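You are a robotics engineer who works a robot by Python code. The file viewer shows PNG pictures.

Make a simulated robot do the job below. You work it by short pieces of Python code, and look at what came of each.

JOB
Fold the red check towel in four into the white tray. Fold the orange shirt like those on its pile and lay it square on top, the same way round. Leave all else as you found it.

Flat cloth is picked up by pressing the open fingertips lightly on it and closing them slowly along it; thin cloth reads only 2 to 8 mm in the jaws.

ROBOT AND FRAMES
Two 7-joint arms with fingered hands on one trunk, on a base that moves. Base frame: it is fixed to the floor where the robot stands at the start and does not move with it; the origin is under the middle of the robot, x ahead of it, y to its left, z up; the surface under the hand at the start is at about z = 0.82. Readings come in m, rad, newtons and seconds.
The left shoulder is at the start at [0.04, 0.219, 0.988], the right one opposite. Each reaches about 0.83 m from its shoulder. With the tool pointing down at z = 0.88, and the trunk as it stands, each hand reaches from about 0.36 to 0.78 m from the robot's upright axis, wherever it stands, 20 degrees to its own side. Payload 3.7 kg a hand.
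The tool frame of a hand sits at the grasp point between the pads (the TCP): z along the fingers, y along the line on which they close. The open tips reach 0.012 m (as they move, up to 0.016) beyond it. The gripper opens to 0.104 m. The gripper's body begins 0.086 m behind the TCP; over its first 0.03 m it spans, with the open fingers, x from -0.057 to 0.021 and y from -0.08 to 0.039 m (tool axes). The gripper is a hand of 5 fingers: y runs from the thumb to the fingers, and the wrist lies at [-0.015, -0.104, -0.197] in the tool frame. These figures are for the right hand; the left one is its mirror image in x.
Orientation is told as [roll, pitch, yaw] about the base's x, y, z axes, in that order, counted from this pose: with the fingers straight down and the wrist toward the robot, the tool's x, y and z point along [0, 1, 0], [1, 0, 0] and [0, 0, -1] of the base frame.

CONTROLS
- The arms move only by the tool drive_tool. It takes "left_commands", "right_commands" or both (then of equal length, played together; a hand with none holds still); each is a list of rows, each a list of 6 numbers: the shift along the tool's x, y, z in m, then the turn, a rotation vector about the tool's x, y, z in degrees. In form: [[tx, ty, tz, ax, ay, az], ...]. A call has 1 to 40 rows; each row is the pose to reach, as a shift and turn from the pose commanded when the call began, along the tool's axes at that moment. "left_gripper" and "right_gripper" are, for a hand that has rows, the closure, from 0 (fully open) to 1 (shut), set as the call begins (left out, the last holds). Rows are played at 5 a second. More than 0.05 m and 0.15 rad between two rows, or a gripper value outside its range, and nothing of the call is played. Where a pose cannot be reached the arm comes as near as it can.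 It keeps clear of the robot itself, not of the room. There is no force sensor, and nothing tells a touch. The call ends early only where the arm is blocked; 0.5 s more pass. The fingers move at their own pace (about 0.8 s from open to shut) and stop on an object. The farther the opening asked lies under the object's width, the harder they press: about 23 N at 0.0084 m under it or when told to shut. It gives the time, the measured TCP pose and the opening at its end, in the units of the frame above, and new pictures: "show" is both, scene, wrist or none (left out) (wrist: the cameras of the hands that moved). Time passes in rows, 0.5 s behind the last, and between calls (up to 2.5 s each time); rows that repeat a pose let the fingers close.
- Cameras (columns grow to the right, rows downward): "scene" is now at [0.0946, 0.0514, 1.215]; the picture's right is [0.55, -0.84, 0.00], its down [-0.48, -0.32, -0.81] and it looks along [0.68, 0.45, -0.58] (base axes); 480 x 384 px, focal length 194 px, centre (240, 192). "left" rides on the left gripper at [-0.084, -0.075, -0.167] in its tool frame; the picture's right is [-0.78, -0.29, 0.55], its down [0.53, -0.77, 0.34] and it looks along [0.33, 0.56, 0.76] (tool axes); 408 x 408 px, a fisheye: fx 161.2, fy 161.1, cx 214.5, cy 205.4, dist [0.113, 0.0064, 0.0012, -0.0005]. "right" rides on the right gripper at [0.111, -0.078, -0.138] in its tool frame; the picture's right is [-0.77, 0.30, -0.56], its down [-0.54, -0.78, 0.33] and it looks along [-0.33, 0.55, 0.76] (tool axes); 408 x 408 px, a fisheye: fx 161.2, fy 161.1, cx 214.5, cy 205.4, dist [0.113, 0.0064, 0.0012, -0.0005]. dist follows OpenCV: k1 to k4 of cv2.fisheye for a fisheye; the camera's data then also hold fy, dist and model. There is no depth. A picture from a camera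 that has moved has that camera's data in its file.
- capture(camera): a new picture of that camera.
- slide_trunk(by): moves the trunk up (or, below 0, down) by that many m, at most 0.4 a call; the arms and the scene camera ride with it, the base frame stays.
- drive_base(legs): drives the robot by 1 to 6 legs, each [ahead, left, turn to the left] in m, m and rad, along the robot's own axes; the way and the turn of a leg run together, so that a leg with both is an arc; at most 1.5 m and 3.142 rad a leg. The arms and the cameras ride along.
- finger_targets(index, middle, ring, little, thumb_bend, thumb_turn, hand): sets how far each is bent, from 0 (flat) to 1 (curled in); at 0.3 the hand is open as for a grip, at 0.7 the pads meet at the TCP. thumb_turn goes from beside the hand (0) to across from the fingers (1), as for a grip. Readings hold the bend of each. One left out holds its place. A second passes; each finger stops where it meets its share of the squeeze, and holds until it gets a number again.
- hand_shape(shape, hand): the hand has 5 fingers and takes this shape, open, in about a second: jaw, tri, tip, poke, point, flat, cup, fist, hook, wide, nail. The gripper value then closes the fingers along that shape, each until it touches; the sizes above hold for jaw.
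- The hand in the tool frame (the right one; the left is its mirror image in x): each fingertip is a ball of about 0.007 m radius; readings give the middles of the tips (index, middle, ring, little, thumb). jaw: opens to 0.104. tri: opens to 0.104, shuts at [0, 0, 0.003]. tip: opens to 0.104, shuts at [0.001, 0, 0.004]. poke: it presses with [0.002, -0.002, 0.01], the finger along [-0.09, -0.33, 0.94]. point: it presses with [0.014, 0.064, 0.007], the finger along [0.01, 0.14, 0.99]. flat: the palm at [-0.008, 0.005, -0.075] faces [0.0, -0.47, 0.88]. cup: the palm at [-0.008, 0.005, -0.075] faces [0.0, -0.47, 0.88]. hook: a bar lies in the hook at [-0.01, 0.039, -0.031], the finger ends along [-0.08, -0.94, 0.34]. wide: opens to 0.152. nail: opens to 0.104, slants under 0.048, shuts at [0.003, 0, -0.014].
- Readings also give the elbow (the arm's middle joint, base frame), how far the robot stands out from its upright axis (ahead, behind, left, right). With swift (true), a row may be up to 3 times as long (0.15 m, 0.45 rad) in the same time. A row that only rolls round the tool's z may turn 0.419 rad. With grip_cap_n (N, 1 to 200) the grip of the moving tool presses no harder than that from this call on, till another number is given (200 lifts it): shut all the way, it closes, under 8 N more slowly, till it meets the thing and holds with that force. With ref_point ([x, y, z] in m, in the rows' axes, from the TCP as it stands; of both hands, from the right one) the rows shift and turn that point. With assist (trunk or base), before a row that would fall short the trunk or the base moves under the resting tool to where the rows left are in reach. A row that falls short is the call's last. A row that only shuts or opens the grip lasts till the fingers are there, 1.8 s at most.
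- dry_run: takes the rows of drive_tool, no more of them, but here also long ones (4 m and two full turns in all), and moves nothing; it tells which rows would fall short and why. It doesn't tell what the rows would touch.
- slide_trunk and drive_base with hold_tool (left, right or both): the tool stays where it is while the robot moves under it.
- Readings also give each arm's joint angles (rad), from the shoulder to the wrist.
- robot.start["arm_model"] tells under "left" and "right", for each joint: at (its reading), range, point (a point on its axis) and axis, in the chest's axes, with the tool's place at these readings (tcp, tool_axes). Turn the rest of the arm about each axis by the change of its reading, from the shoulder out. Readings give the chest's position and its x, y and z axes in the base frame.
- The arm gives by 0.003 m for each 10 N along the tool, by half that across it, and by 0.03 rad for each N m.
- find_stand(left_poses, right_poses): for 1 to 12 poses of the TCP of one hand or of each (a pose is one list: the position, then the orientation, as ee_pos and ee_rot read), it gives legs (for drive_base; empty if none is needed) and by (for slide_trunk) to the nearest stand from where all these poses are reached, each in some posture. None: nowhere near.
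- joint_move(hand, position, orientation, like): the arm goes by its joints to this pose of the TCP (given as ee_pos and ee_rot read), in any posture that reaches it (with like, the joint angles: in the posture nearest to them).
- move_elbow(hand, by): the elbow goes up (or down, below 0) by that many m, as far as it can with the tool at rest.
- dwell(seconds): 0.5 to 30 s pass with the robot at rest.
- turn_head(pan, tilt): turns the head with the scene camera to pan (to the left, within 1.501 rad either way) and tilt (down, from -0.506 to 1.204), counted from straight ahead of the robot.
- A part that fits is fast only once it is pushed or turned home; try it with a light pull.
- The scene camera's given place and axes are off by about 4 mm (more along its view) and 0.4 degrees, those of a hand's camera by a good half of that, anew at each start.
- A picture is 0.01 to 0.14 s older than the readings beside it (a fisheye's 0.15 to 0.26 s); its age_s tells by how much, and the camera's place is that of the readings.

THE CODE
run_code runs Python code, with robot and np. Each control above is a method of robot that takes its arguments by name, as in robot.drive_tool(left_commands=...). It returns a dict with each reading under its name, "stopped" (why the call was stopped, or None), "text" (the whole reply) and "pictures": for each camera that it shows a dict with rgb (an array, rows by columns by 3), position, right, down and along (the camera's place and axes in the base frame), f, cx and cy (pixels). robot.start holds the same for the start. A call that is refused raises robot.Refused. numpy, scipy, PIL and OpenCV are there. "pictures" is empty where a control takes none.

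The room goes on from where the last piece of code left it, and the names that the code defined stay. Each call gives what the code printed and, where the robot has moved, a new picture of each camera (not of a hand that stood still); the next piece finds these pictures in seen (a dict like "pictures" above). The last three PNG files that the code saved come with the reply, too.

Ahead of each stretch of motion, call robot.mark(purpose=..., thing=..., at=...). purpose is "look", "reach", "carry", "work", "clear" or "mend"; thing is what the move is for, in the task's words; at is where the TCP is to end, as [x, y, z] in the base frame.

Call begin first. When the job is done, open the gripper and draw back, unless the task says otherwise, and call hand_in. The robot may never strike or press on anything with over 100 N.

Request:
begin()

```text
The code runs in /workdir/runs/start0.
time: 0.0
left_ee_pos: [0.2911, 0.4363, 0.982]
left_ee_rot: [-0.004, -0.007, -0.005]
left_opening: 0.1036
left_shape: jaw
left_bend: [0.3, 0.3, 0.3, 0.3, 0.3, 0.97]
left_fingertips: [[-0.0063, 0.0584, 0.0026], [0.0113, 0.0589, 0.0042], [0.028, 0.0599, 0.0002], [0.0435, 0.0575, -0.0195], [-0.0003, -0.0584, 0.0014]]
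left_joint angles: [-0.354, 1.374, 1.321, 2.122, 1.644, -1.883, 0.375]
left_elbow: [0.0298, 0.5339, 0.9461]
right_ee_pos: [0.4268, 0.0328, 1.056]
right_ee_rot: [0.001, 0.001, -0.007]
right_opening: 0.1036
right_shape: jaw
right_bend: [0.3, 0.3, 0.3, 0.3, 0.3, 0.97]
right_fingertips: [[0.0069, 0.0575, 0.0027], [-0.0115, 0.0588, 0.004], [-0.028, 0.0586, 0.0007], [-0.0433, 0.0575, -0.0192], [-0.0004, -0.0585, 0.001]]
right_joint angles: [2.124, 0.194, -1.318, 1.602, -1.656, 1.81, -1.745]
right_elbow: [0.306, -0.261, 1.158]
trunk travel left (down, up): [-0.225, 0.246]
robot x, y, heading: [-0.0018, 0.0026, -0.005]
stands out: [0.5, 0.43, 0.6, 0.32]
chest position: [0.0002, 0.0022, 0.9877]
chest axes: [[1.0, 0.0, -0.0002], [0.0, 1.0, -0.0021], [0.0002, 0.0021, 1.0]]
head pan, tilt: [0.581, 0.618]
at 0 s; pictures: scene, right, left
```

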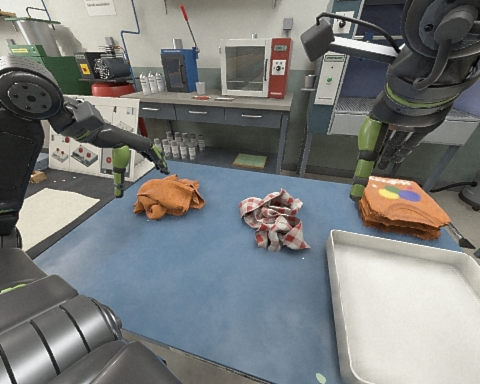

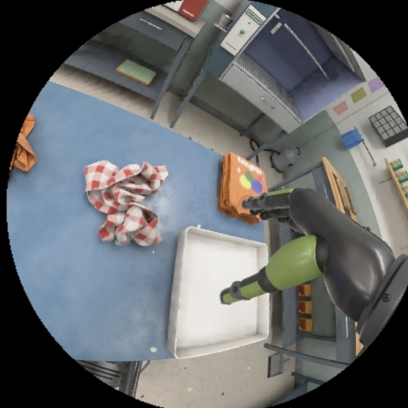

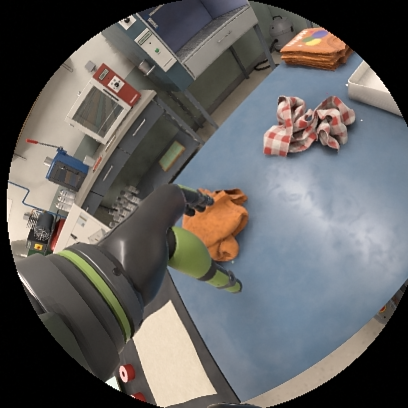

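```python
import numpy as np, cv2
from PIL import Image
print(robot.start.keys())
for k,v in robot.start.items():
    if k not in('pictures','text','arm_model'): print(k,v)
P=robot.start['pictures']
for n,p in P.items():
    print(n,{k:v for k,v in p.items() if k!='rgb'})
def save(p,name,s=3,crop=None):
    im=p['rgb'] if isinstance(p,dict) else p
    if crop: im=im[crop[1]:crop[3],crop[0]:crop[2]]
    Image.fromarray(cv2.resize(im,None,fx=s,fy=s,interpolation=cv2.INTER_CUBIC)).save(name)
save(P['scene'],'s.png'); save(P['right'],'r.png'); save(P['left'],'l.png')
print(robot.start['arm_model'])
```

```text
dict_keys(['stopped', 'text', 'time', 'left_ee_pos', 'left_ee_rot', 'left_opening', 'left_shape', 'left_bend', 'left_fingertips', 'left_joint angles', 'left_elbow', 'right_ee_pos', 'right_ee_rot', 'right_opening', 'right_shape', 'right_bend', 'right_fingertips', 'right_joint angles', 'right_elbow', 'trunk travel left (down, up)', 'robot x, y, heading', 'stands out', 'chest position', 'chest axes', 'head pan, tilt', 'pictures', 'arm_model'])
stopped None
time 0.0
left_ee_pos [0.2911, 0.4363, 0.982]
left_ee_rot [-0.004, -0.007, -0.005]
left_opening 0.1036
left_shape jaw
left_bend [0.3, 0.3, 0.3, 0.3, 0.3, 0.97]
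left_fingertips [[-0.0063, 0.0584, 0.0026], [0.0113, 0.0589, 0.0042], [0.028, 0.0599, 0.0002], [0.0435, 0.0575, -0.0195], [-0.0003, -0.0584, 0.0014]]
left_joint angles [-0.354, 1.374, 1.321, 2.122, 1.644, -1.883, 0.375]
left_elbow [0.0298, 0.5339, 0.9461]
right_ee_pos [0.4268, 0.0328, 1.056]
right_ee_rot [0.001, 0.001, -0.007]
right_opening 0.1036
right_shape jaw
right_bend [0.3, 0.3, 0.3, 0.3, 0.3, 0.97]
right_fingertips [[0.0069, 0.0575, 0.0027], [-0.0115, 0.0588, 0.004], [-0.028, 0.0586, 0.0007], [-0.0433, 0.0575, -0.0192], [-0.0004, -0.0585, 0.001]]
right_joint angles [2.124, 0.194, -1.318, 1.602, -1.656, 1.81, -1.745]
right_elbow [0.306, -0.261, 1.158]
trunk travel left (down, up) [-0.225, 0.246]
robot x, y, heading [-0.0018, 0.0026, -0.005]
stands out [0.5, 0.43, 0.6, 0.32]
chest position [0.0002, 0.0022, 0.9877]
chest axes [[1.0, 0.0, -0.0002], [0.0, 1.0, -0.0021], [0.0002, 0.0021, 1.0]]
head pan, tilt [0.581, 0.618]
scene {'position': array([0.0946, 0.0514, 1.215 ]), 'right': array([ 0.5491, -0.8358,  0.0017]), 'down': array([-0.4842, -0.3198, -0.8144]), 'along': array([ 0.6812,  0.4464, -0.5803]), 'f': 194.4, 'cx': 240.0, 'cy': 192.0, 'age_s': 0.109}
right {'position': array([0.3493, 0.1445, 1.1943]), 'right': array([ 0.2996, -0.7769,  0.5538]), 'down': array([-0.7803, -0.5335, -0.3262]), 'along': array([ 0.5489, -0.3344, -0.766 ]), 'f': 161.2, 'cx': 214.5, 'cy': 205.4, 'fy': 161.1, 'dist': array([ 0.113 ,  0.0064,  0.0012, -0.0005]), 'model': 'fisheye', 'age_s': 0.178}
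left {'position': array([0.2144, 0.353 , 1.1483]), 'right': array([-0.296 , -0.7794, -0.5522]), 'down': array([-0.7696,  0.537 , -0.3454]), 'along': array([ 0.5658,  0.3227, -0.7588]), 'f': 161.2, 'cx': 214.5, 'cy': 205.4, 'fy': 161.1, 'dist': array([ 0.113 ,  0.0064,  0.0012, -0.0005]), 'model': 'fisheye', 'age_s': 0.244}
{'left': {'at': [-0.35483, 1.3727, 1.32052, 2.12162, 1.64427, -1.88269, 0.3749], 'range': [[-1.15192, 2.96706], [-0.40143, 2.56563], [-2.56563, 2.56563], [0.03491, 2.51327], [-2.86234, 2.86234], [-2.00713, 2.00713], [-3.00197, 3.00197]], 'point': [[0.0398, 0.1485, 0.0009], [0.0398, 0.217, 0.0011], [0.0333, 0.3104, -0.0163], [0.0294, 0.5319, -0.0407], [0.0823, 0.5176, 0.0379], [0.1848, 0.4475, 0.1935], [0.2182, 0.4473, 0.1498]], 'axis': [[0.0, -1.0, -0.0021], [0.9378, 0.0007, -0.3472], [0.0683, -0.9808, 0.1825], [0.8243, -0.0475, -0.5642], [-0.5147, 0.3523, -0.7816], [-0.2958, -0.9287, -0.2239], [-0.608, 0.0023, 0.7939]], 'slides': [False, False, False, False, False, False, False], 'tcp': [0.2907, 0.4321, -0.003], 'tool_axes': [[0.0055, 1.0, 0.0014], [1.0, -0.0055, 0.0078], [0.0078, 0.0013, -1.0]]}, 'right': {'at': [2.12337, 0.19286, -1.3186, 1.60256, -1.65579, 1.80903, -1.74515], 'range': [[-1.15192, 2.96706], [-0.40143, 2.56563], [-2.56563, 2.56563], [0.03491, 2.51327], [-2.86234, 2.86234], [-2.00713, 2.00713], [-3.00197, 3.00197]], 'point': [[0.0398, -0.1527, 0.0003], [0.0398, -0.2213, 0.0001], [0.1193, -0.2396, 0.0491], [0.3053, -0.2634, 0.1697], [0.3221, -0.1771, 0.2078], [0.3221, 0.0131, 0.2666], [0.3552, 0.0131, 0.2227]], 'axis': [[0.0, -1.0, -0.0021], [0.525, 0.0018, -0.8511], [0.8353, -0.1928, 0.5148], [-0.5491, -0.2466, 0.7985], [0.0004, 0.9554, 0.2953], [-0.7861, 0.1828, -0.5904], [0.6005, -0.0001, -0.7996]], 'slides': [False, False, False, False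, False, False, False], 'tcp': [0.4264, 0.0284, 0.0693], 'tool_axes': [[0.0077, 1.0, 0.0056], [1.0, -0.0076, -0.0016], [-0.0016, 0.0056, -1.0]]}}
at 0 s; pictures: s.png, r.png, l.png
```

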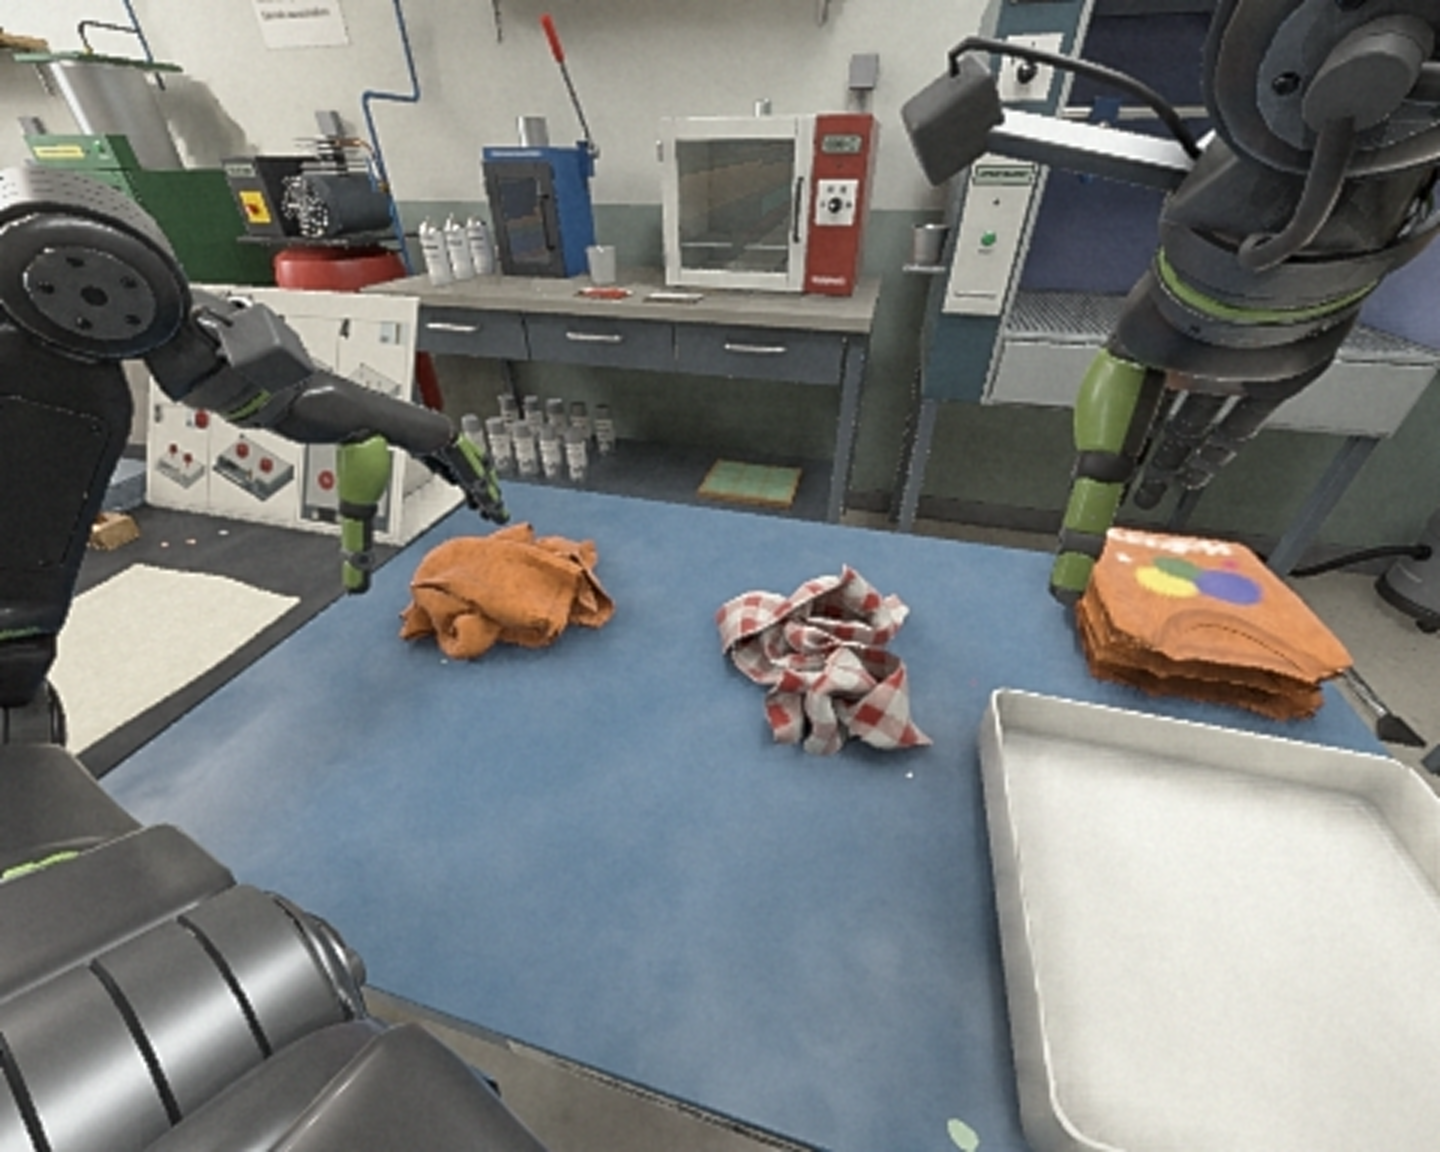

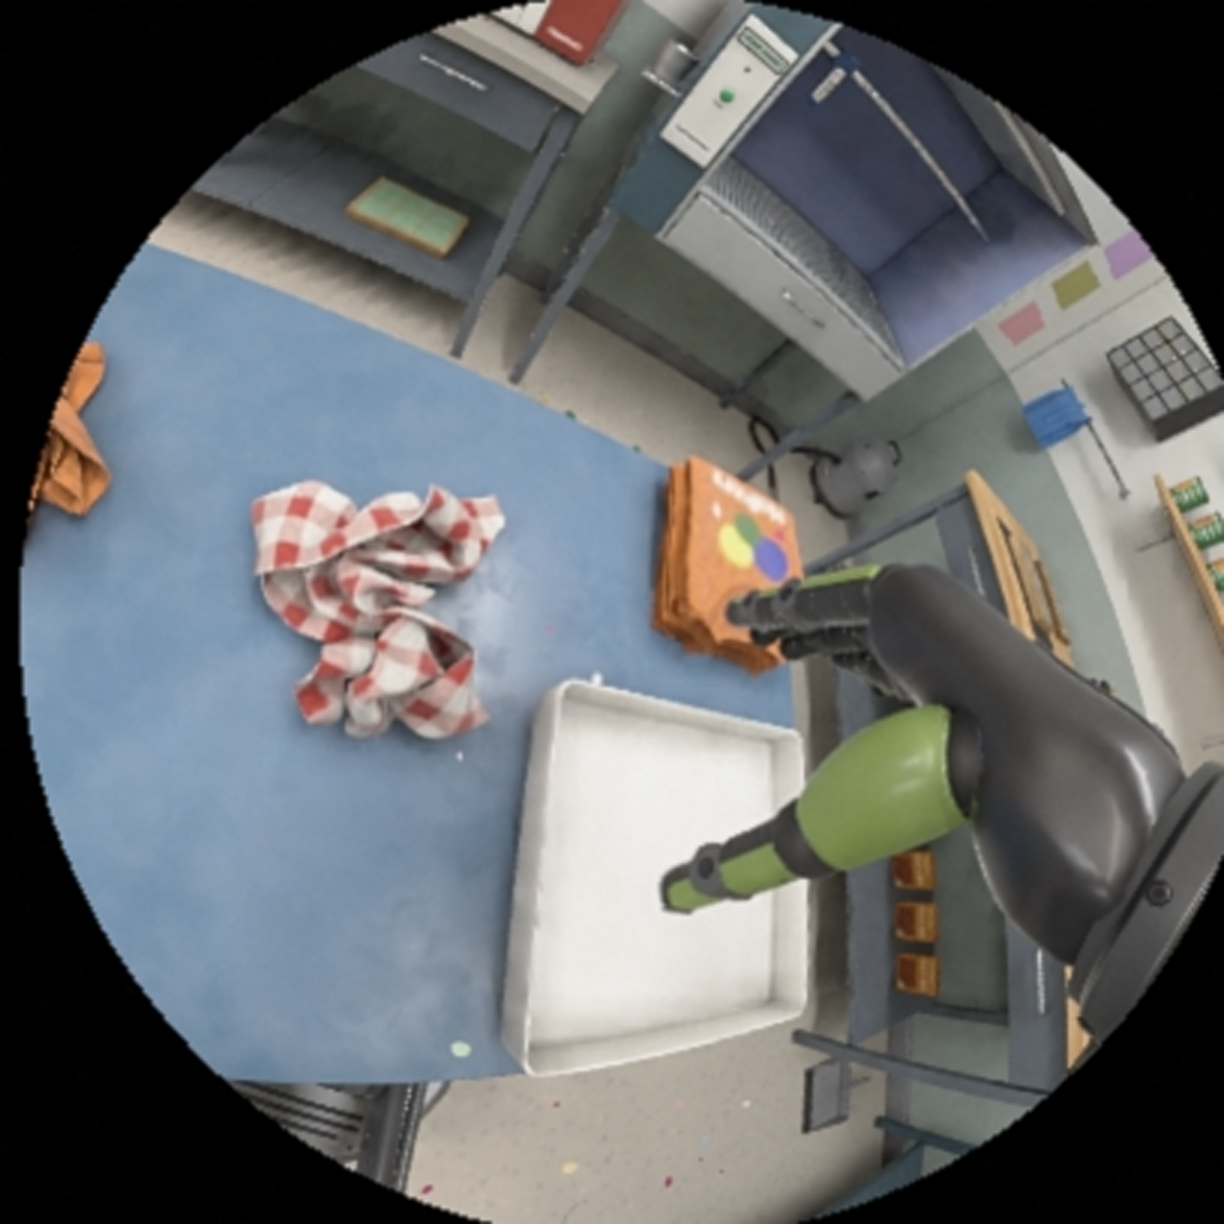

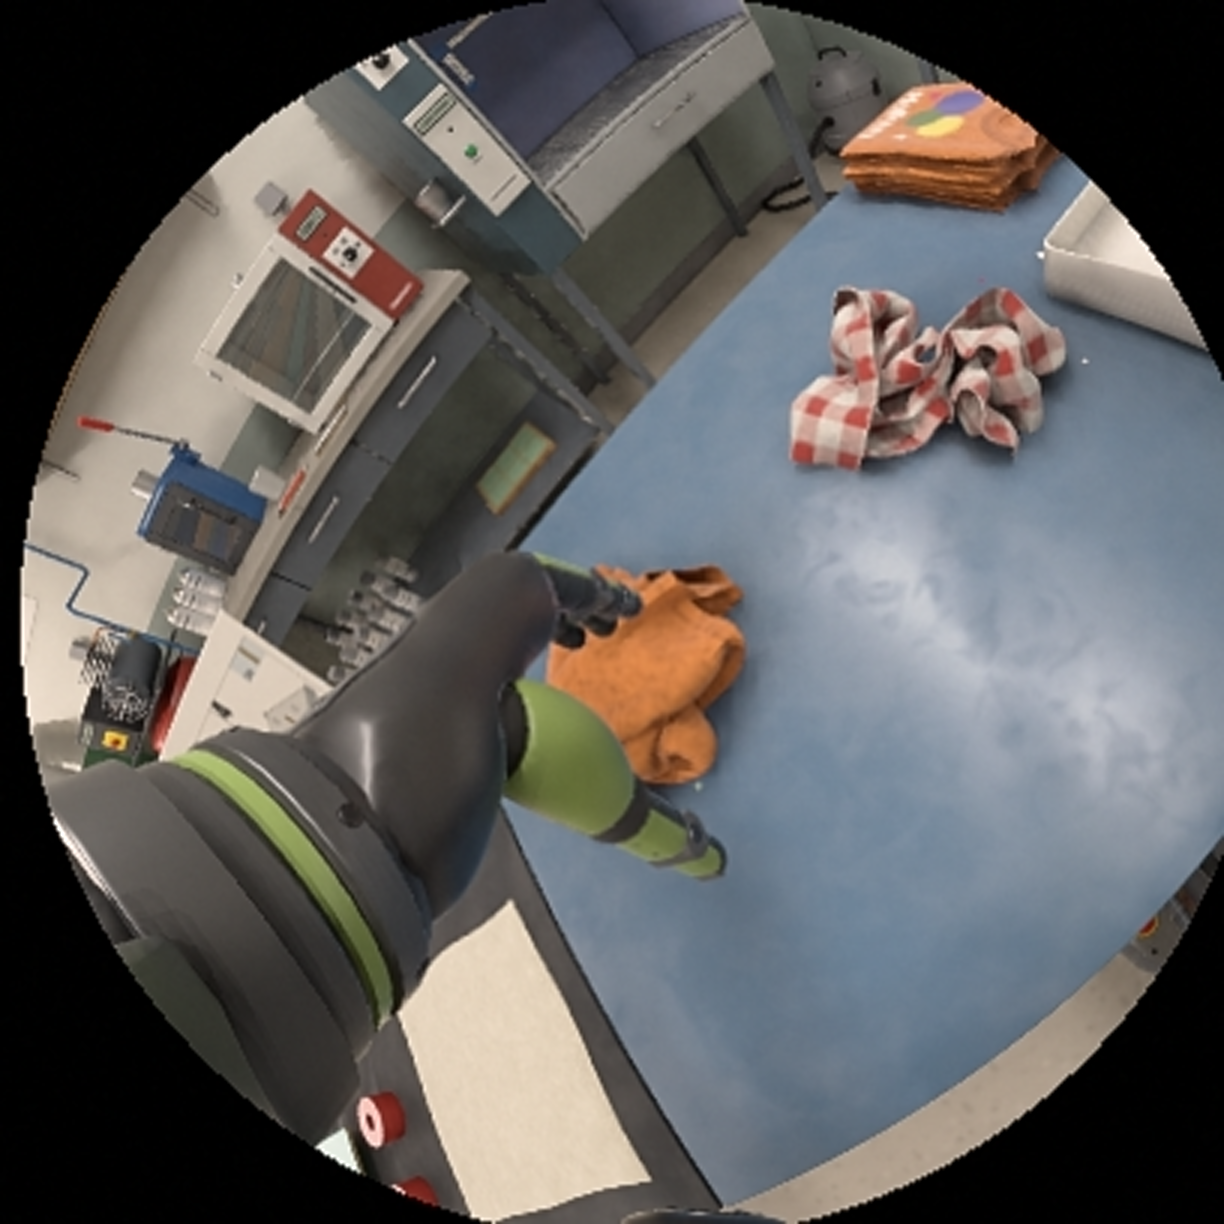

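```python
from scipy.spatial.transform import Rotation as Rot
def ray(p,u,v):
    x=(u-p['cx'])/p['f']; y=(v-p['cy'])/p.get('fy',p['f'])
    if p.get('model')=='fisheye':
        td=np.hypot(x,y); k=p['dist']; t=td
        for _ in range(20):
            t-= (t*(1+k[0]*t**2+k[1]*t**4+k[2]*t**6+k[3]*t**8)-td)/(1+3*k[0]*t**2+5*k[1]*t**4+7*k[2]*t**6+9*k[3]*t**8)
        s=np.sin(t)/max(td,1e-9); d=np.array([x*s,y*s,np.cos(t)])
    else: d=np.array([x,y,1.])
    d=d[0]*np.array(p['right'])+d[1]*np.array(p['down'])+d[2]*np.array(p['along'])
    return d/np.linalg.norm(d)
def onz(p,u,v,z=0.82):
    d=ray(p,u,v); o=np.array(p['position']); return o+d*(z-o[2])/d[2]
def proj(p,X):
    X=np.asarray(X,float); D=X-np.array(p['position'])
    x=D@np.array(p['right']); y=D@np.array(p['down']); z=D@np.array(p['along'])
    if p.get('model')=='fisheye':
        r=np.hypot(x,y); t=np.arctan2(r,z); k=p['dist']
        td=t*(1+k[0]*t**2+k[1]*t**4+k[2]*t**6+k[3]*t**8)
        s=td/np.maximum(r,1e-9)
        u=p['cx']+p['f']*x*s; v=p['cy']+p['fy']*y*s
        u=np.where(t<1.4,u,-100)
    else:
        u=np.where(z>0.01,p['cx']+p['f']*x/np.maximum(z,.01),-100); v=p['cy']+p['f']*y/np.maximum(z,.01)
    return np.stack([u,v],-1)
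def tri(*obs):
    A=np.zeros((3,3)); b=np.zeros(3); L=[]
    for p,u,v in obs:
        d=ray(p,u,v); M=np.eye(3)-np.outer(d,d); A+=M; b+=M@np.array(p['position']); L.append((M,np.array(p['position'])))
    X=np.linalg.solve(A,b); return X.round(4),[round(float(np.linalg.norm(M@(X-o))),4) for M,o in L]
def top(p,name=None,z=0.82,xr=(0.1,1.0),yr=(-0.4,1.0),res=0.00125,grid=0.1):
    xs=np.arange(xr[1],xr[0],-res); ys=np.arange(yr[1],yr[0],-res)
    Y,X=np.meshgrid(ys,xs); uv=proj(p,np.stack([X,Y,np.full_like(X,z)],-1)).astype(np.float32)
    im=cv2.remap(p['rgb'],uv[...,0]-0.5*0,uv[...,1]-0.5*0,cv2.INTER_CUBIC)
    im=np.ascontiguousarray(im)
    if grid:
        ov=im.copy()
        for x in np.arange(np.ceil(xr[0]/grid-1e-6)*grid,xr[1],grid):
            r=int(round((xr[1]-x)/res)); cv2.line(ov,(0,r),(im.shape[1],r),(255,255,0),1); 
        for y in np.arange(np.ceil(yr[0]/grid-1e-6)*grid,yr[1],grid):
            c=int(round((yr[1]-y)/res)); cv2.line(ov,(c,0),(c,im.shape[0]),(255,255,0),1)
        im=cv2.addWeighted(im,.7,ov,.3,0)
        for x in np.arange(np.ceil(xr[0]/grid-1e-6)*grid,xr[1],grid):
            r=int(round((xr[1]-x)/res)); cv2.putText(im,'%.2f'%x,(2,r-2),0,0.45,(255,255,0),1)
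        for y in np.arange(np.ceil(yr[0]/grid-1e-6)*grid,yr[1],grid):
            c=int(round((yr[1]-y)/res)); cv2.putText(im,'%.2f'%y,(c+2,12),0,0.45,(255,255,0),1)
    if name: Image.fromarray(im).save(name)
    return im
S0,R0,L0=P['scene'],P['right'],P['left']
top(S0,'ts.png');top(R0,'tr.png');top(L0,'tl.png')
print(tri((S0,909/3-.33,775/3-.33),(R0,459/3-.33,756/3-.33),(L0,1085/3-.33,360/3-.33)))
print(tri((S0,962/3-.33,1133/3-.33),(R0,460/3-.33,1048/3-.33)))
print(tri((S0,444/3-.33,661/3-.33),(L0,698/3-.33,786/3-.33)))
```

```text
(array([0.4145, 0.0825, 0.826 ]), [0.0037, 0.0005, 0.004])
(array([ 0.2233, -0.0062,  0.8221]), [0.0016, 0.0016])
(array([0.2986, 0.5033, 0.8184]), [0.0049, 0.0049])
at 0 s; pictures: ts.png, tr.png, tl.png
```

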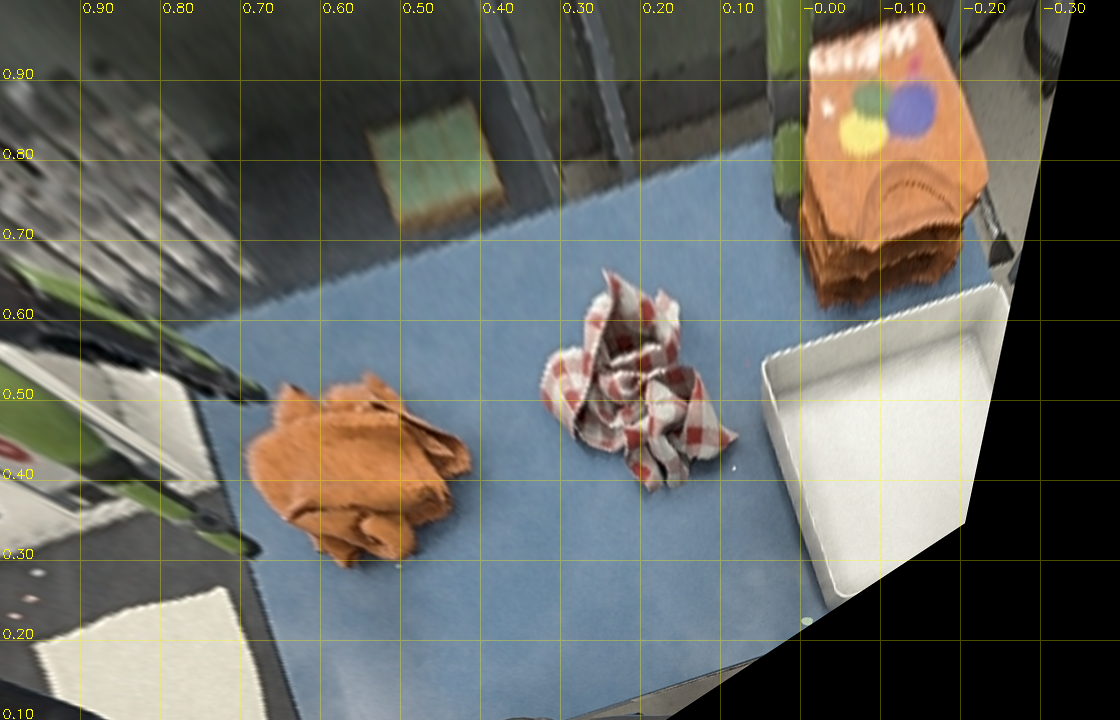

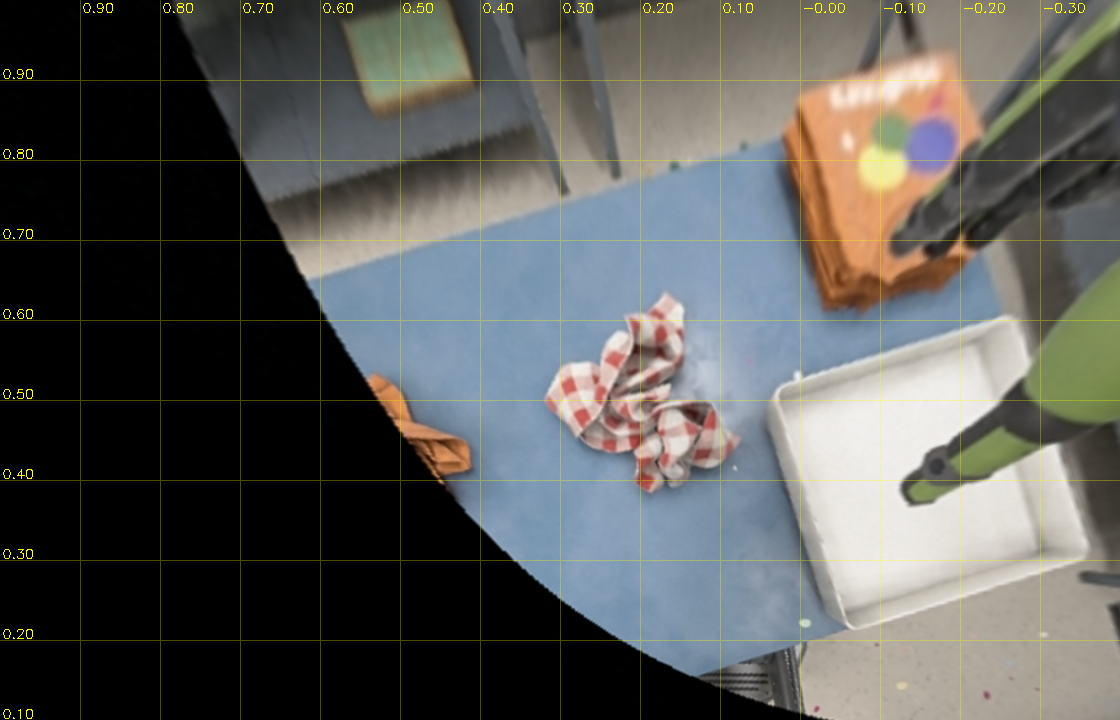

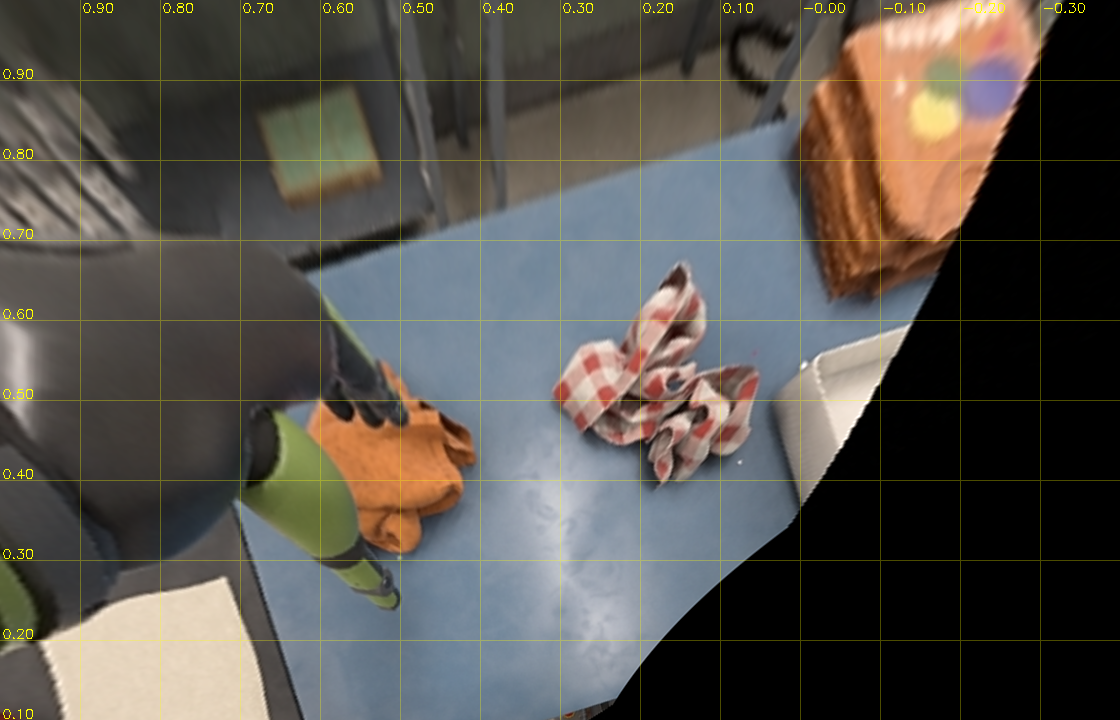

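```python
def c3(u,v,s=3): return ((u+.5)/s-.5,(v+.5)/s-.5)
def e(p,a,b,z=0.82):
    A=onz(p,*c3(*a),z);B=onz(p,*c3(*b),z); d=B-A
    return A.round(3),B.round(3),round(np.degrees(np.arctan2(d[1],d[0]))%90,1)
print('near S',e(S0,(370,987),(815,1148)))
print('far S',e(S0,(510,483),(1050,553)))
print('left S',e(S0,(100,778),(455,515)))
print('far R',e(R0,(150,243),(660,462)))
print('near R',e(R0,(230,1078),(515,1076)))
print('near L',e(L0,(730,1203),(1218,842)))
print('left L',e(L0,(720,1200),(505,825)))
print('far L',e(L0,(520,535),(835,195)))
a=cv2.resize(S0['rgb'][165:250,345:465],None,fx=8,fy=8,interpolation=cv2.INTER_CUBIC)
Image.fromarray(a).save('a.png')
save(L0,'b.png',10,(270,20,370,85))
save(R0,'c.png',9,(70,145,185,260))
```

```text
near S (array([0.098, 0.299, 0.82 ]), array([0.179, 0.051, 0.82 ]), np.float64(18.1))
far S (array([0.587, 0.754, 0.82 ]), array([0.826, 0.043, 0.82 ]), np.float64(18.6))
left S (array([0.062, 0.613, 0.82 ]), array([0.48, 0.74, 0.82]), np.float64(16.9))
far R (array([0.652, 0.613, 0.82 ]), array([0.826, 0.037, 0.82 ]), np.float64(16.8))
near R (array([0.156, 0.129, 0.82 ]), array([ 0.211, -0.054,  0.82 ]), np.float64(16.7))
near L (array([0.018, 0.587, 0.82 ]), array([0.126, 0.234, 0.82 ]), np.float64(17.0))
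left L (array([0.021, 0.594, 0.82 ]), array([0.348, 0.708, 0.82 ]), np.float64(19.1))
far L (array([0.675, 0.611, 0.82 ]), array([0.85 , 0.025, 0.82 ]), np.float64(16.6))
at 0 s; pictures: a.png, b.png, c.png
```

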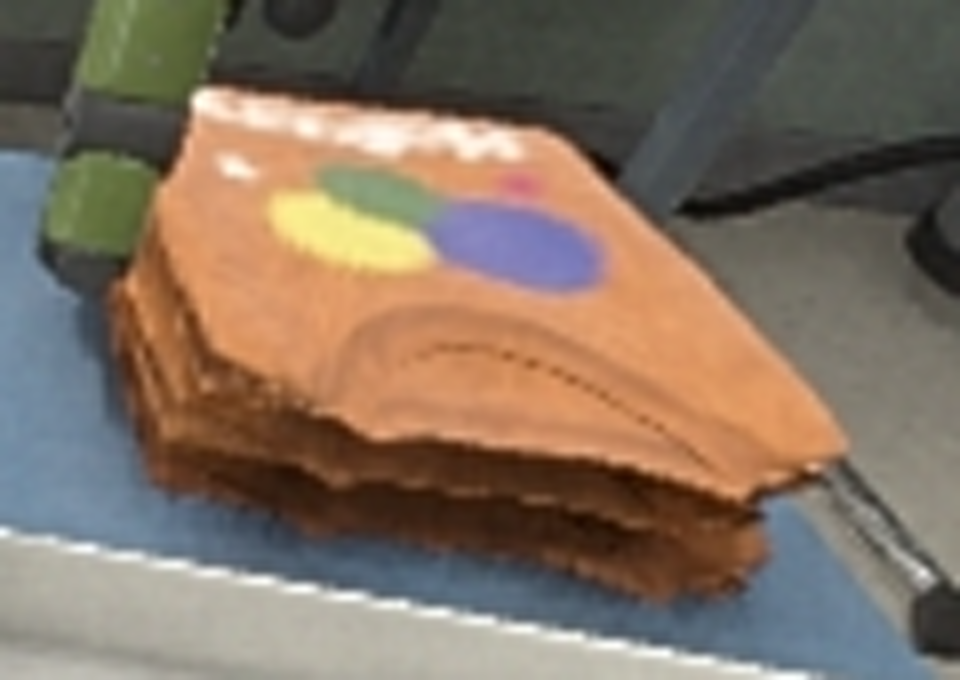

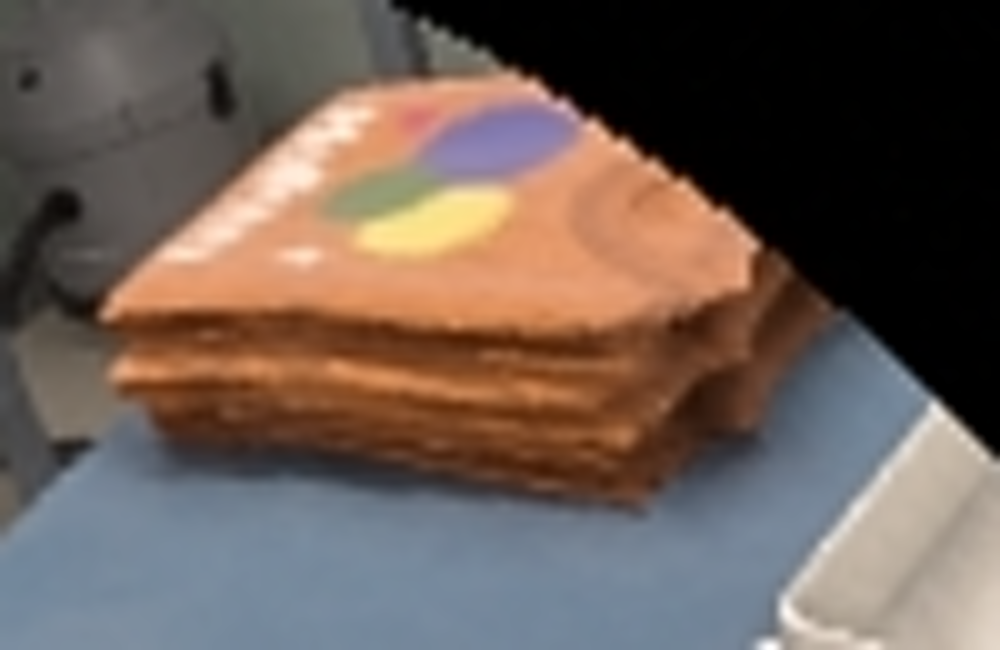

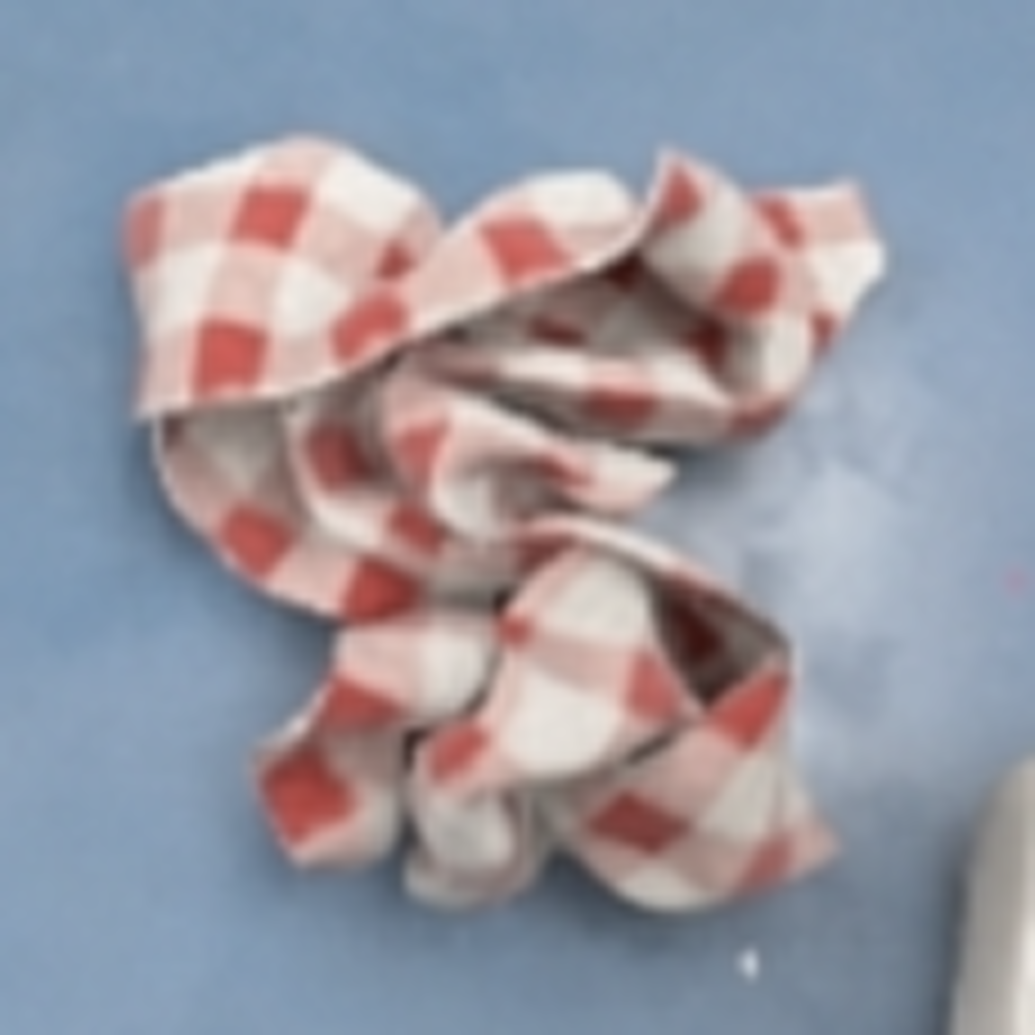

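```python
TH=np.radians(17.3); RW=Rot.from_euler('z',TH).as_matrix()   # W -> base
def toW(x): return RW.T@np.asarray(x,float)
def toB(x): return RW@np.asarray(x,float)
def pw(p):
    q=dict(p)
    for k in('position','right','down','along'): q[k]=toW(p[k])
    return q
RT0=np.array([[0,1,0],[1,0,0],[0,0,-1.]]).T
def ori(yaw=0,pitch=0,roll=0):
    # W frame; pitch>0: fingers lean forward (away from wrist); roll about hand's forward axis
    return Rot.from_euler('z',yaw,degrees=True).as_matrix()@Rot.from_euler('y',-pitch,degrees=True).as_matrix()@Rot.from_euler('x',roll,degrees=True).as_matrix()@RT0
def meas(r,h):
    return toW(r[h+'_ee_pos']), RW.T@Rot.from_euler('xyz',r[h+'_ee_rot']).as_matrix()@RT0
AM=robot.start['arm_model']
def fk(h,q,full=False):
    m=AM[h]; R=np.eye(3); t=np.zeros(3); pts=[];axs=[]
    for i in range(7):
        a=np.array(m['axis'][i]); a=a/np.linalg.norm(a); p=np.array(m['point'][i])
        pts.append(R@p+t); axs.append(R@a)
        Ri=Rot.from_rotvec(a*(q[i]-m['at'][i])).as_matrix()
        t=t+R@(p-Ri@p); R=R@Ri
    X=R@np.array(m['tcp'])+t; RR=R@np.array(m['tool_axes']).T
    return (X,RR,np.array(pts),np.array(axs)) if full else (X,RR)
def ik(h,X,R,q0,it=80):
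    rg=np.array(AM[h]['range']); q=np.array(q0,float)
    for _ in range(it):
        x,r,pts,axs=fk(h,q,True)
        er=np.r_[X-x,0.3*Rot.from_matrix(R@r.T).as_rotvec()]
        if np.linalg.norm(er)<5e-4: break
        J=np.r_[np.cross(axs,x-pts).T,0.3*axs.T]
        free=np.ones(7)
        for _k in range(2):
            Jf=J*free
            dq=Jf.T@np.linalg.solve(Jf@Jf.T+1e-4*np.eye(6),er)
            hit=((q<=rg[:,0]+.031)&(dq<0))|((q>=rg[:,1]-.031)&(dq>0))
            if not hit.any(): break
            free[hit]=0
        s=np.abs(dq).max()
        if s>.3: dq*=.3/s
        q=np.clip(q+dq,rg[:,0]+.03,rg[:,1]-.03)
    return q,np.linalg.norm(er)
qL=robot.start['left_joint angles']
for dz in(0,0.12,0.22):
  for yaw in (0,-45,-90):
    print('trunk',dz,'yaw',yaw)
    for y in(0.35,0.15,0,-0.15):
        print('  %5.2f '%y+''.join('#' if ik('left',np.array([x,y,0.825-0.988-dz]),ori(yaw),qL,40)[1]<2e-3 else '.' for x in np.arange(0.2,0.81,0.05)))
SW,RWp,LW=pw(S0),pw(R0),pw(L0)
top(RWp,'tr.png',xr=(0.1,0.9),yr=(-0.5,0.65),res=0.001);top(SW,'ts.png',xr=(0.1,0.9),yr=(-0.5,0.65),res=0.001)
# tray rim corner, pile features
print('tray far-left rim',tri((SW,*c3(995,692)),(RWp,*c3(563,683)),(LW,*c3(1047,245))))
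print('tray far-right rim',tri((SW,*c3(1402,762)),(RWp,*c3(798,733))))
print('yellow',tri((SW,*c3(1166,581)),(RWp,*c3(737,545)),(LW,*c3(938,126))))
print('blue',tri((SW,*c3(1230,588)),(RWp,*c3(769,559)),(LW,*c3(958,102))))
print('star',tri((SW,*c3(1124,558)),(RWp,*c3(716,510)),(LW,*c3(900,137))))
```

```text
trunk 0 yaw 0
   0.35 ...#######...
   0.15 ....####.....
   0.00 .............
  -0.15 .............
trunk 0 yaw -45
   0.35 #########....
   0.15 ...#####.....
   0.00 .............
  -0.15 .............
trunk 0 yaw -90
   0.35 #######......
   0.15 ..#####......
   0.00 .##..........
  -0.15 .............
trunk 0.12 yaw 0
   0.35 ...######....
   0.15 ....#........
   0.00 .............
  -0.15 .............
trunk 0.12 yaw -45
   0.35 #######......
   0.15 ...####......
   0.00 .............
  -0.15 .............
trunk 0.12 yaw -90
   0.35 ######.......
   0.15 .####........
   0.00 .............
  -0.15 .............
trunk 0.22 yaw 0
   0.35 ######.......
   0.15 ..#..........
   0.00 .............
  -0.15 .............
trunk 0.22 yaw -45
   0.35 ######.......
   0.15 .###.........
   0.00 .............
  -0.15 .............
trunk 0.22 yaw -90
   0.35 ######.......
   0.15 ####.........
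   0.00 #............
  -0.15 .............
tray far-left rim (array([ 0.4792, -0.0999,  0.8755]), [0.0037, 0.0004, 0.004])
tray far-right rim (array([ 0.4816, -0.3634,  0.8752]), [0.001, 0.001])
yellow (array([ 0.6702, -0.2706,  0.8851]), [0.0032, 0.0031, 0.0055])
blue (array([ 0.6724, -0.3226,  0.8867]), [0.0037, 0.0036, 0.0072])
star (array([ 0.7   , -0.2399,  0.8876]), [0.0034, 0.0026, 0.0054])
at 0 s; pictures: tr.png, ts.png
```

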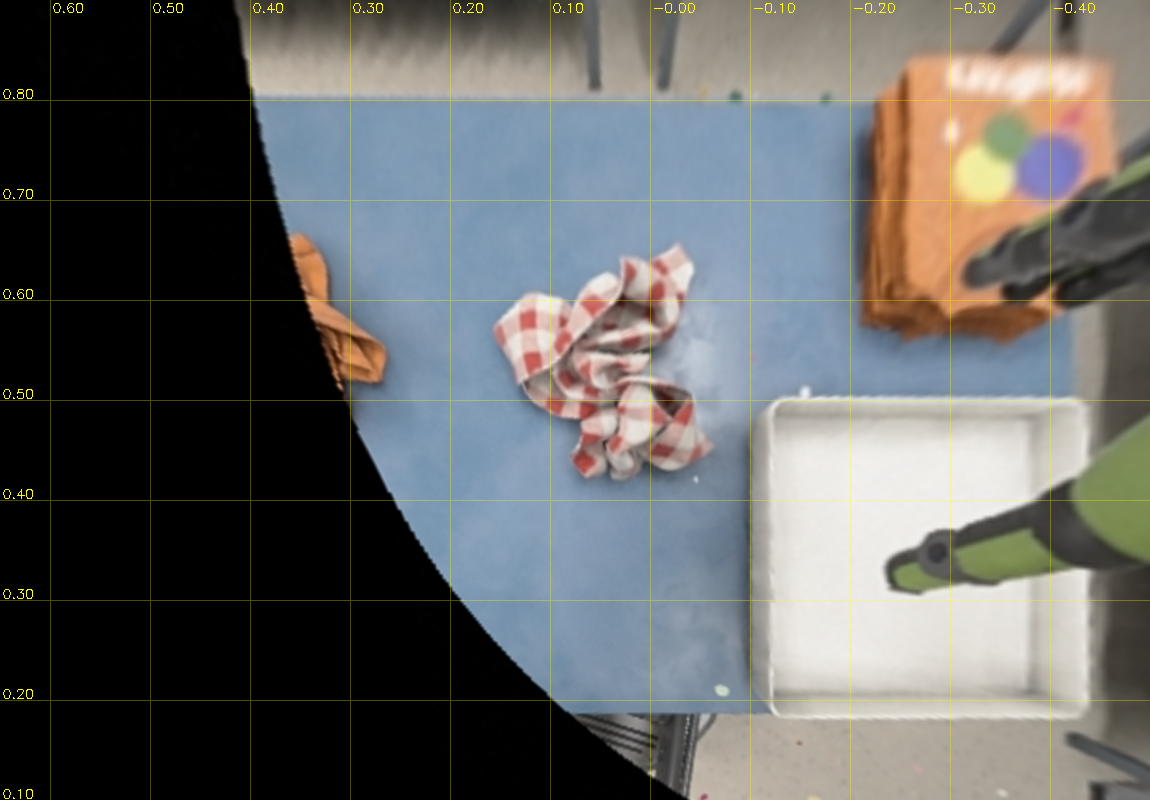

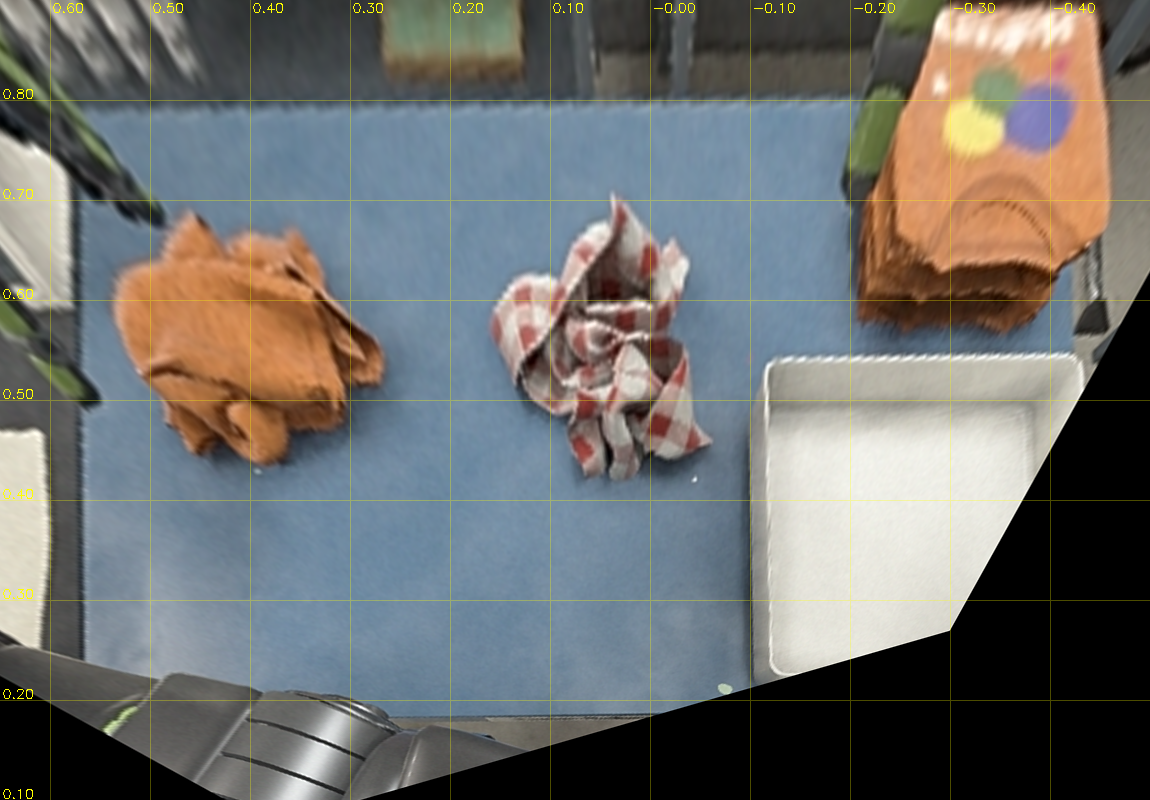

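```python
import time
def rodr(a,t):
    K=np.array([[0,-a[2],a[1]],[a[2],0,-a[0]],[-a[1],a[0],0]]); return np.eye(3)+np.sin(t)*K+(1-np.cos(t))*K@K
_A={h:(np.array(AM[h]['axis'])/np.linalg.norm(AM[h]['axis'],axis=1)[:,None],np.array(AM[h]['point']),np.array(AM[h]['at']),np.array(AM[h]['tcp']),Rot.from_matrix(np.array(AM[h]['tool_axes']).T).as_matrix()) for h in AM}
def fk(h,q,full=False):
    A,Pp,at,tc,ta=_A[h]; R=np.eye(3); t=np.zeros(3); pts=np.zeros((7,3));axs=np.zeros((7,3))
    for i in range(7):
        pts[i]=R@Pp[i]+t; axs[i]=R@A[i]; Ri=rodr(A[i],q[i]-at[i]); t=t+R@(Pp[i]-Ri@Pp[i]); R=R@Ri
    X=R@tc+t; RR=R@ta
    return (X,RR,pts,axs) if full else (X,RR)
rng=np.random.default_rng(0)
def ikm(h,X,R,seeds,n=4):
    rg=np.array(AM[h]['range']); best=(None,9)
    for q0 in list(seeds)+[rng.uniform(rg[:,0],rg[:,1]) for _ in range(n)]:
        q,e=ik(h,X,R,q0,50)
        if e<best[1]: best=(q,e)
        if e<1e-3: break
    return best
qR=np.array(robot.start['right_joint angles'])
print(fk('left',qL)[0])
t0=time.time()
sd=[qL,np.array([1,-1,-1,1,-1,-1,-1])*0+np.array([2.12,0.19,1.32,1.6,1.66,-1.8,1.745])]
print(fk('left',sd[1]))
for dz in(-0.1,0,0.12):
  for yaw,pi in ((0,0),(-45,0),(-90,0),(0,25),(-45,25)):
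    print('trunk',dz,'yaw',yaw,'pitch',pi)
    for y in(0.35,0.15,0,-0.15):
        print('  %5.2f '%y+''.join('#' if ikm('left',np.array([x,y,0.825-0.988-dz]),ori(yaw,pi),sd,1)[1]<2e-3 else '.' for x in np.arange(0.2,0.81,0.05)))
print(time.time()-t0)
```

```text
[ 0.29072903  0.43201686 -0.00245419]
(array([0.09153012, 0.48444749, 0.36029846]), array([[ 0.28181366,  0.40248721, -0.87096791],
       [-0.88090856, -0.25120774, -0.40111692],
       [-0.38023831,  0.88028332,  0.28376066]]))
trunk -0.1 yaw 0 pitch 0
   0.35 ..#########..
   0.15 ...########..
   0.00 ###########..
  -0.15 #########....
trunk -0.1 yaw -45 pitch 0
   0.35 ##########...
   0.15 ..#########..
   0.00 .#########...
  -0.15 #########....
trunk -0.1 yaw -90 pitch 0
   0.35 ########.....
   0.15 .########....
   0.00 #########....
  -0.15 ########.....
trunk -0.1 yaw 0 pitch 25
   0.35 ....#########
   0.15 .....########
   0.00 ...#########.
  -0.15 ..#########..
trunk -0.1 yaw -45 pitch 25
   0.35 ###########..
   0.15 ....########.
   0.00 ....########.
  -0.15 ###########..
trunk 0 yaw 0 pitch 0
   0.35 ...########..
   0.15 ....########.
   0.00 ..#########..
  -0.15 .########....
trunk 0 yaw -45 pitch 0
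   0.35 ##########...
   0.15 ...########..
   0.00 ..#########..
  -0.15 #########....
trunk 0 yaw -90 pitch 0
   0.35 ########.....
   0.15 ..#######....
   0.00 .########....
  -0.15 ########.....
trunk 0 yaw 0 pitch 25
   0.35 ....#########
   0.15 .....########
   0.00 ...#########.
  -0.15 ...########..
trunk 0 yaw -45 pitch 25
   0.35 ###########..
   0.15 ....########.
   0.00 ....########.
  -0.15 ###########..
trunk 0.12 yaw 0 pitch 0
   0.35 ...########..
   0.15 ....#######..
   0.00 .##########..
  -0.15 .########....
trunk 0.12 yaw -45 pitch 0
   0.35 ##########...
   0.15 ...########..
   0.00 ..########...
  -0.15 #########....
trunk 0.12 yaw -90 pitch 0
   0.35 ########.....
   0.15 .########....
   0.00 .########....
  -0.15 ########.....
trunk 0.12 yaw 0 pitch 25
   0.35 ...#########.
   0.15 ....#########
   0.00 ############.
  -0.15 ##########...
trunk 0.12 yaw -45 pitch 25
   0.35 ##########...
   0.15 ...########..
   0.00 ...########..
  -0.15 ###########..
11.510337829589844
at 0 s; pictures: none, as the robot has not moved
```

```python
ST={'r':robot.start}
def upd(r):
    ST['r']=r
    if r.get('stopped'): print('STOPPED:',r['stopped'])
    return r
def basepose():
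    x,y,h=ST['r']['robot x, y, heading']; w=toW([x,y,0]); return w[0],w[1],h-TH
def go_base(u,v,hd=0,**kw):
    u0,v0,h0=basepose(); d=Rot.from_euler('z',-h0).as_matrix()[:2,:2]@np.array([u-u0,v-v0]); t=np.radians(hd)-h0
    if abs(t)>1e-3:
        V=np.array([[np.sin(t),-(1-np.cos(t))],[1-np.cos(t),np.sin(t)]])/t; d=np.linalg.solve(V,d)
    r=upd(robot.drive_base(legs=[[float(d[0]),float(d[1]),float(t)]],**kw)); print('base',np.round(basepose(),3)); return r
def mark(p,thing,at): robot.mark(purpose=p,thing=thing,at=[round(float(a),3) for a in toB(at)])
def status():
    r=ST['r']
    for h in('left','right'):
        X,R=meas(r,h); e=Rot.from_matrix(R@RT0.T).as_euler('xyz',degrees=True)
        print(h,X.round(4),'yaw %.1f pitch %.1f roll %.1f'%(e[2],-e[1],e[0]),'open',r[h+'_opening'],'q',np.round(r[h+'_joint angles'],2),'elb',toW(r[h+'_elbow']).round(2))
    print('chest',toW(r['chest position']).round(3),'t',r['time'])
mark('reach','red check towel',[0.37,0.13,1.17])
go_base(-0.06,0.10,0)
upd(robot.slide_trunk(by=0.12))
r=upd(robot.turn_head(pan=0.0,tilt=0.66))
status()
S=pw(r['pictures']['scene']); save(S,'s.png',3)
R=pw(robot.capture(camera='right')['pictures']['right']); L=pw(robot.capture(camera='left')['pictures']['left'])
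save(R,'r.png',3); save(L,'l.png',3)
```

```text
base [-0.06   0.098  0.002]
left [0.231  0.5346 1.1011] yaw -0.1 pitch 0.4 roll -0.2 open 0.1036 q [-0.36  1.38  1.33  2.12  1.65 -1.88  0.38] elb [-0.03  0.63  1.06]
right [0.3676 0.1312 1.1761] yaw -0.2 pitch -0.2 roll 0.0 open 0.1036 q [ 2.13  0.19 -1.32  1.6  -1.65  1.81 -1.75] elb [ 0.25 -0.16  1.28]
chest [-0.059  0.099  1.107] t 5.4
at 5 s; pictures: scene, right, left, s.png, r.png, l.png
```

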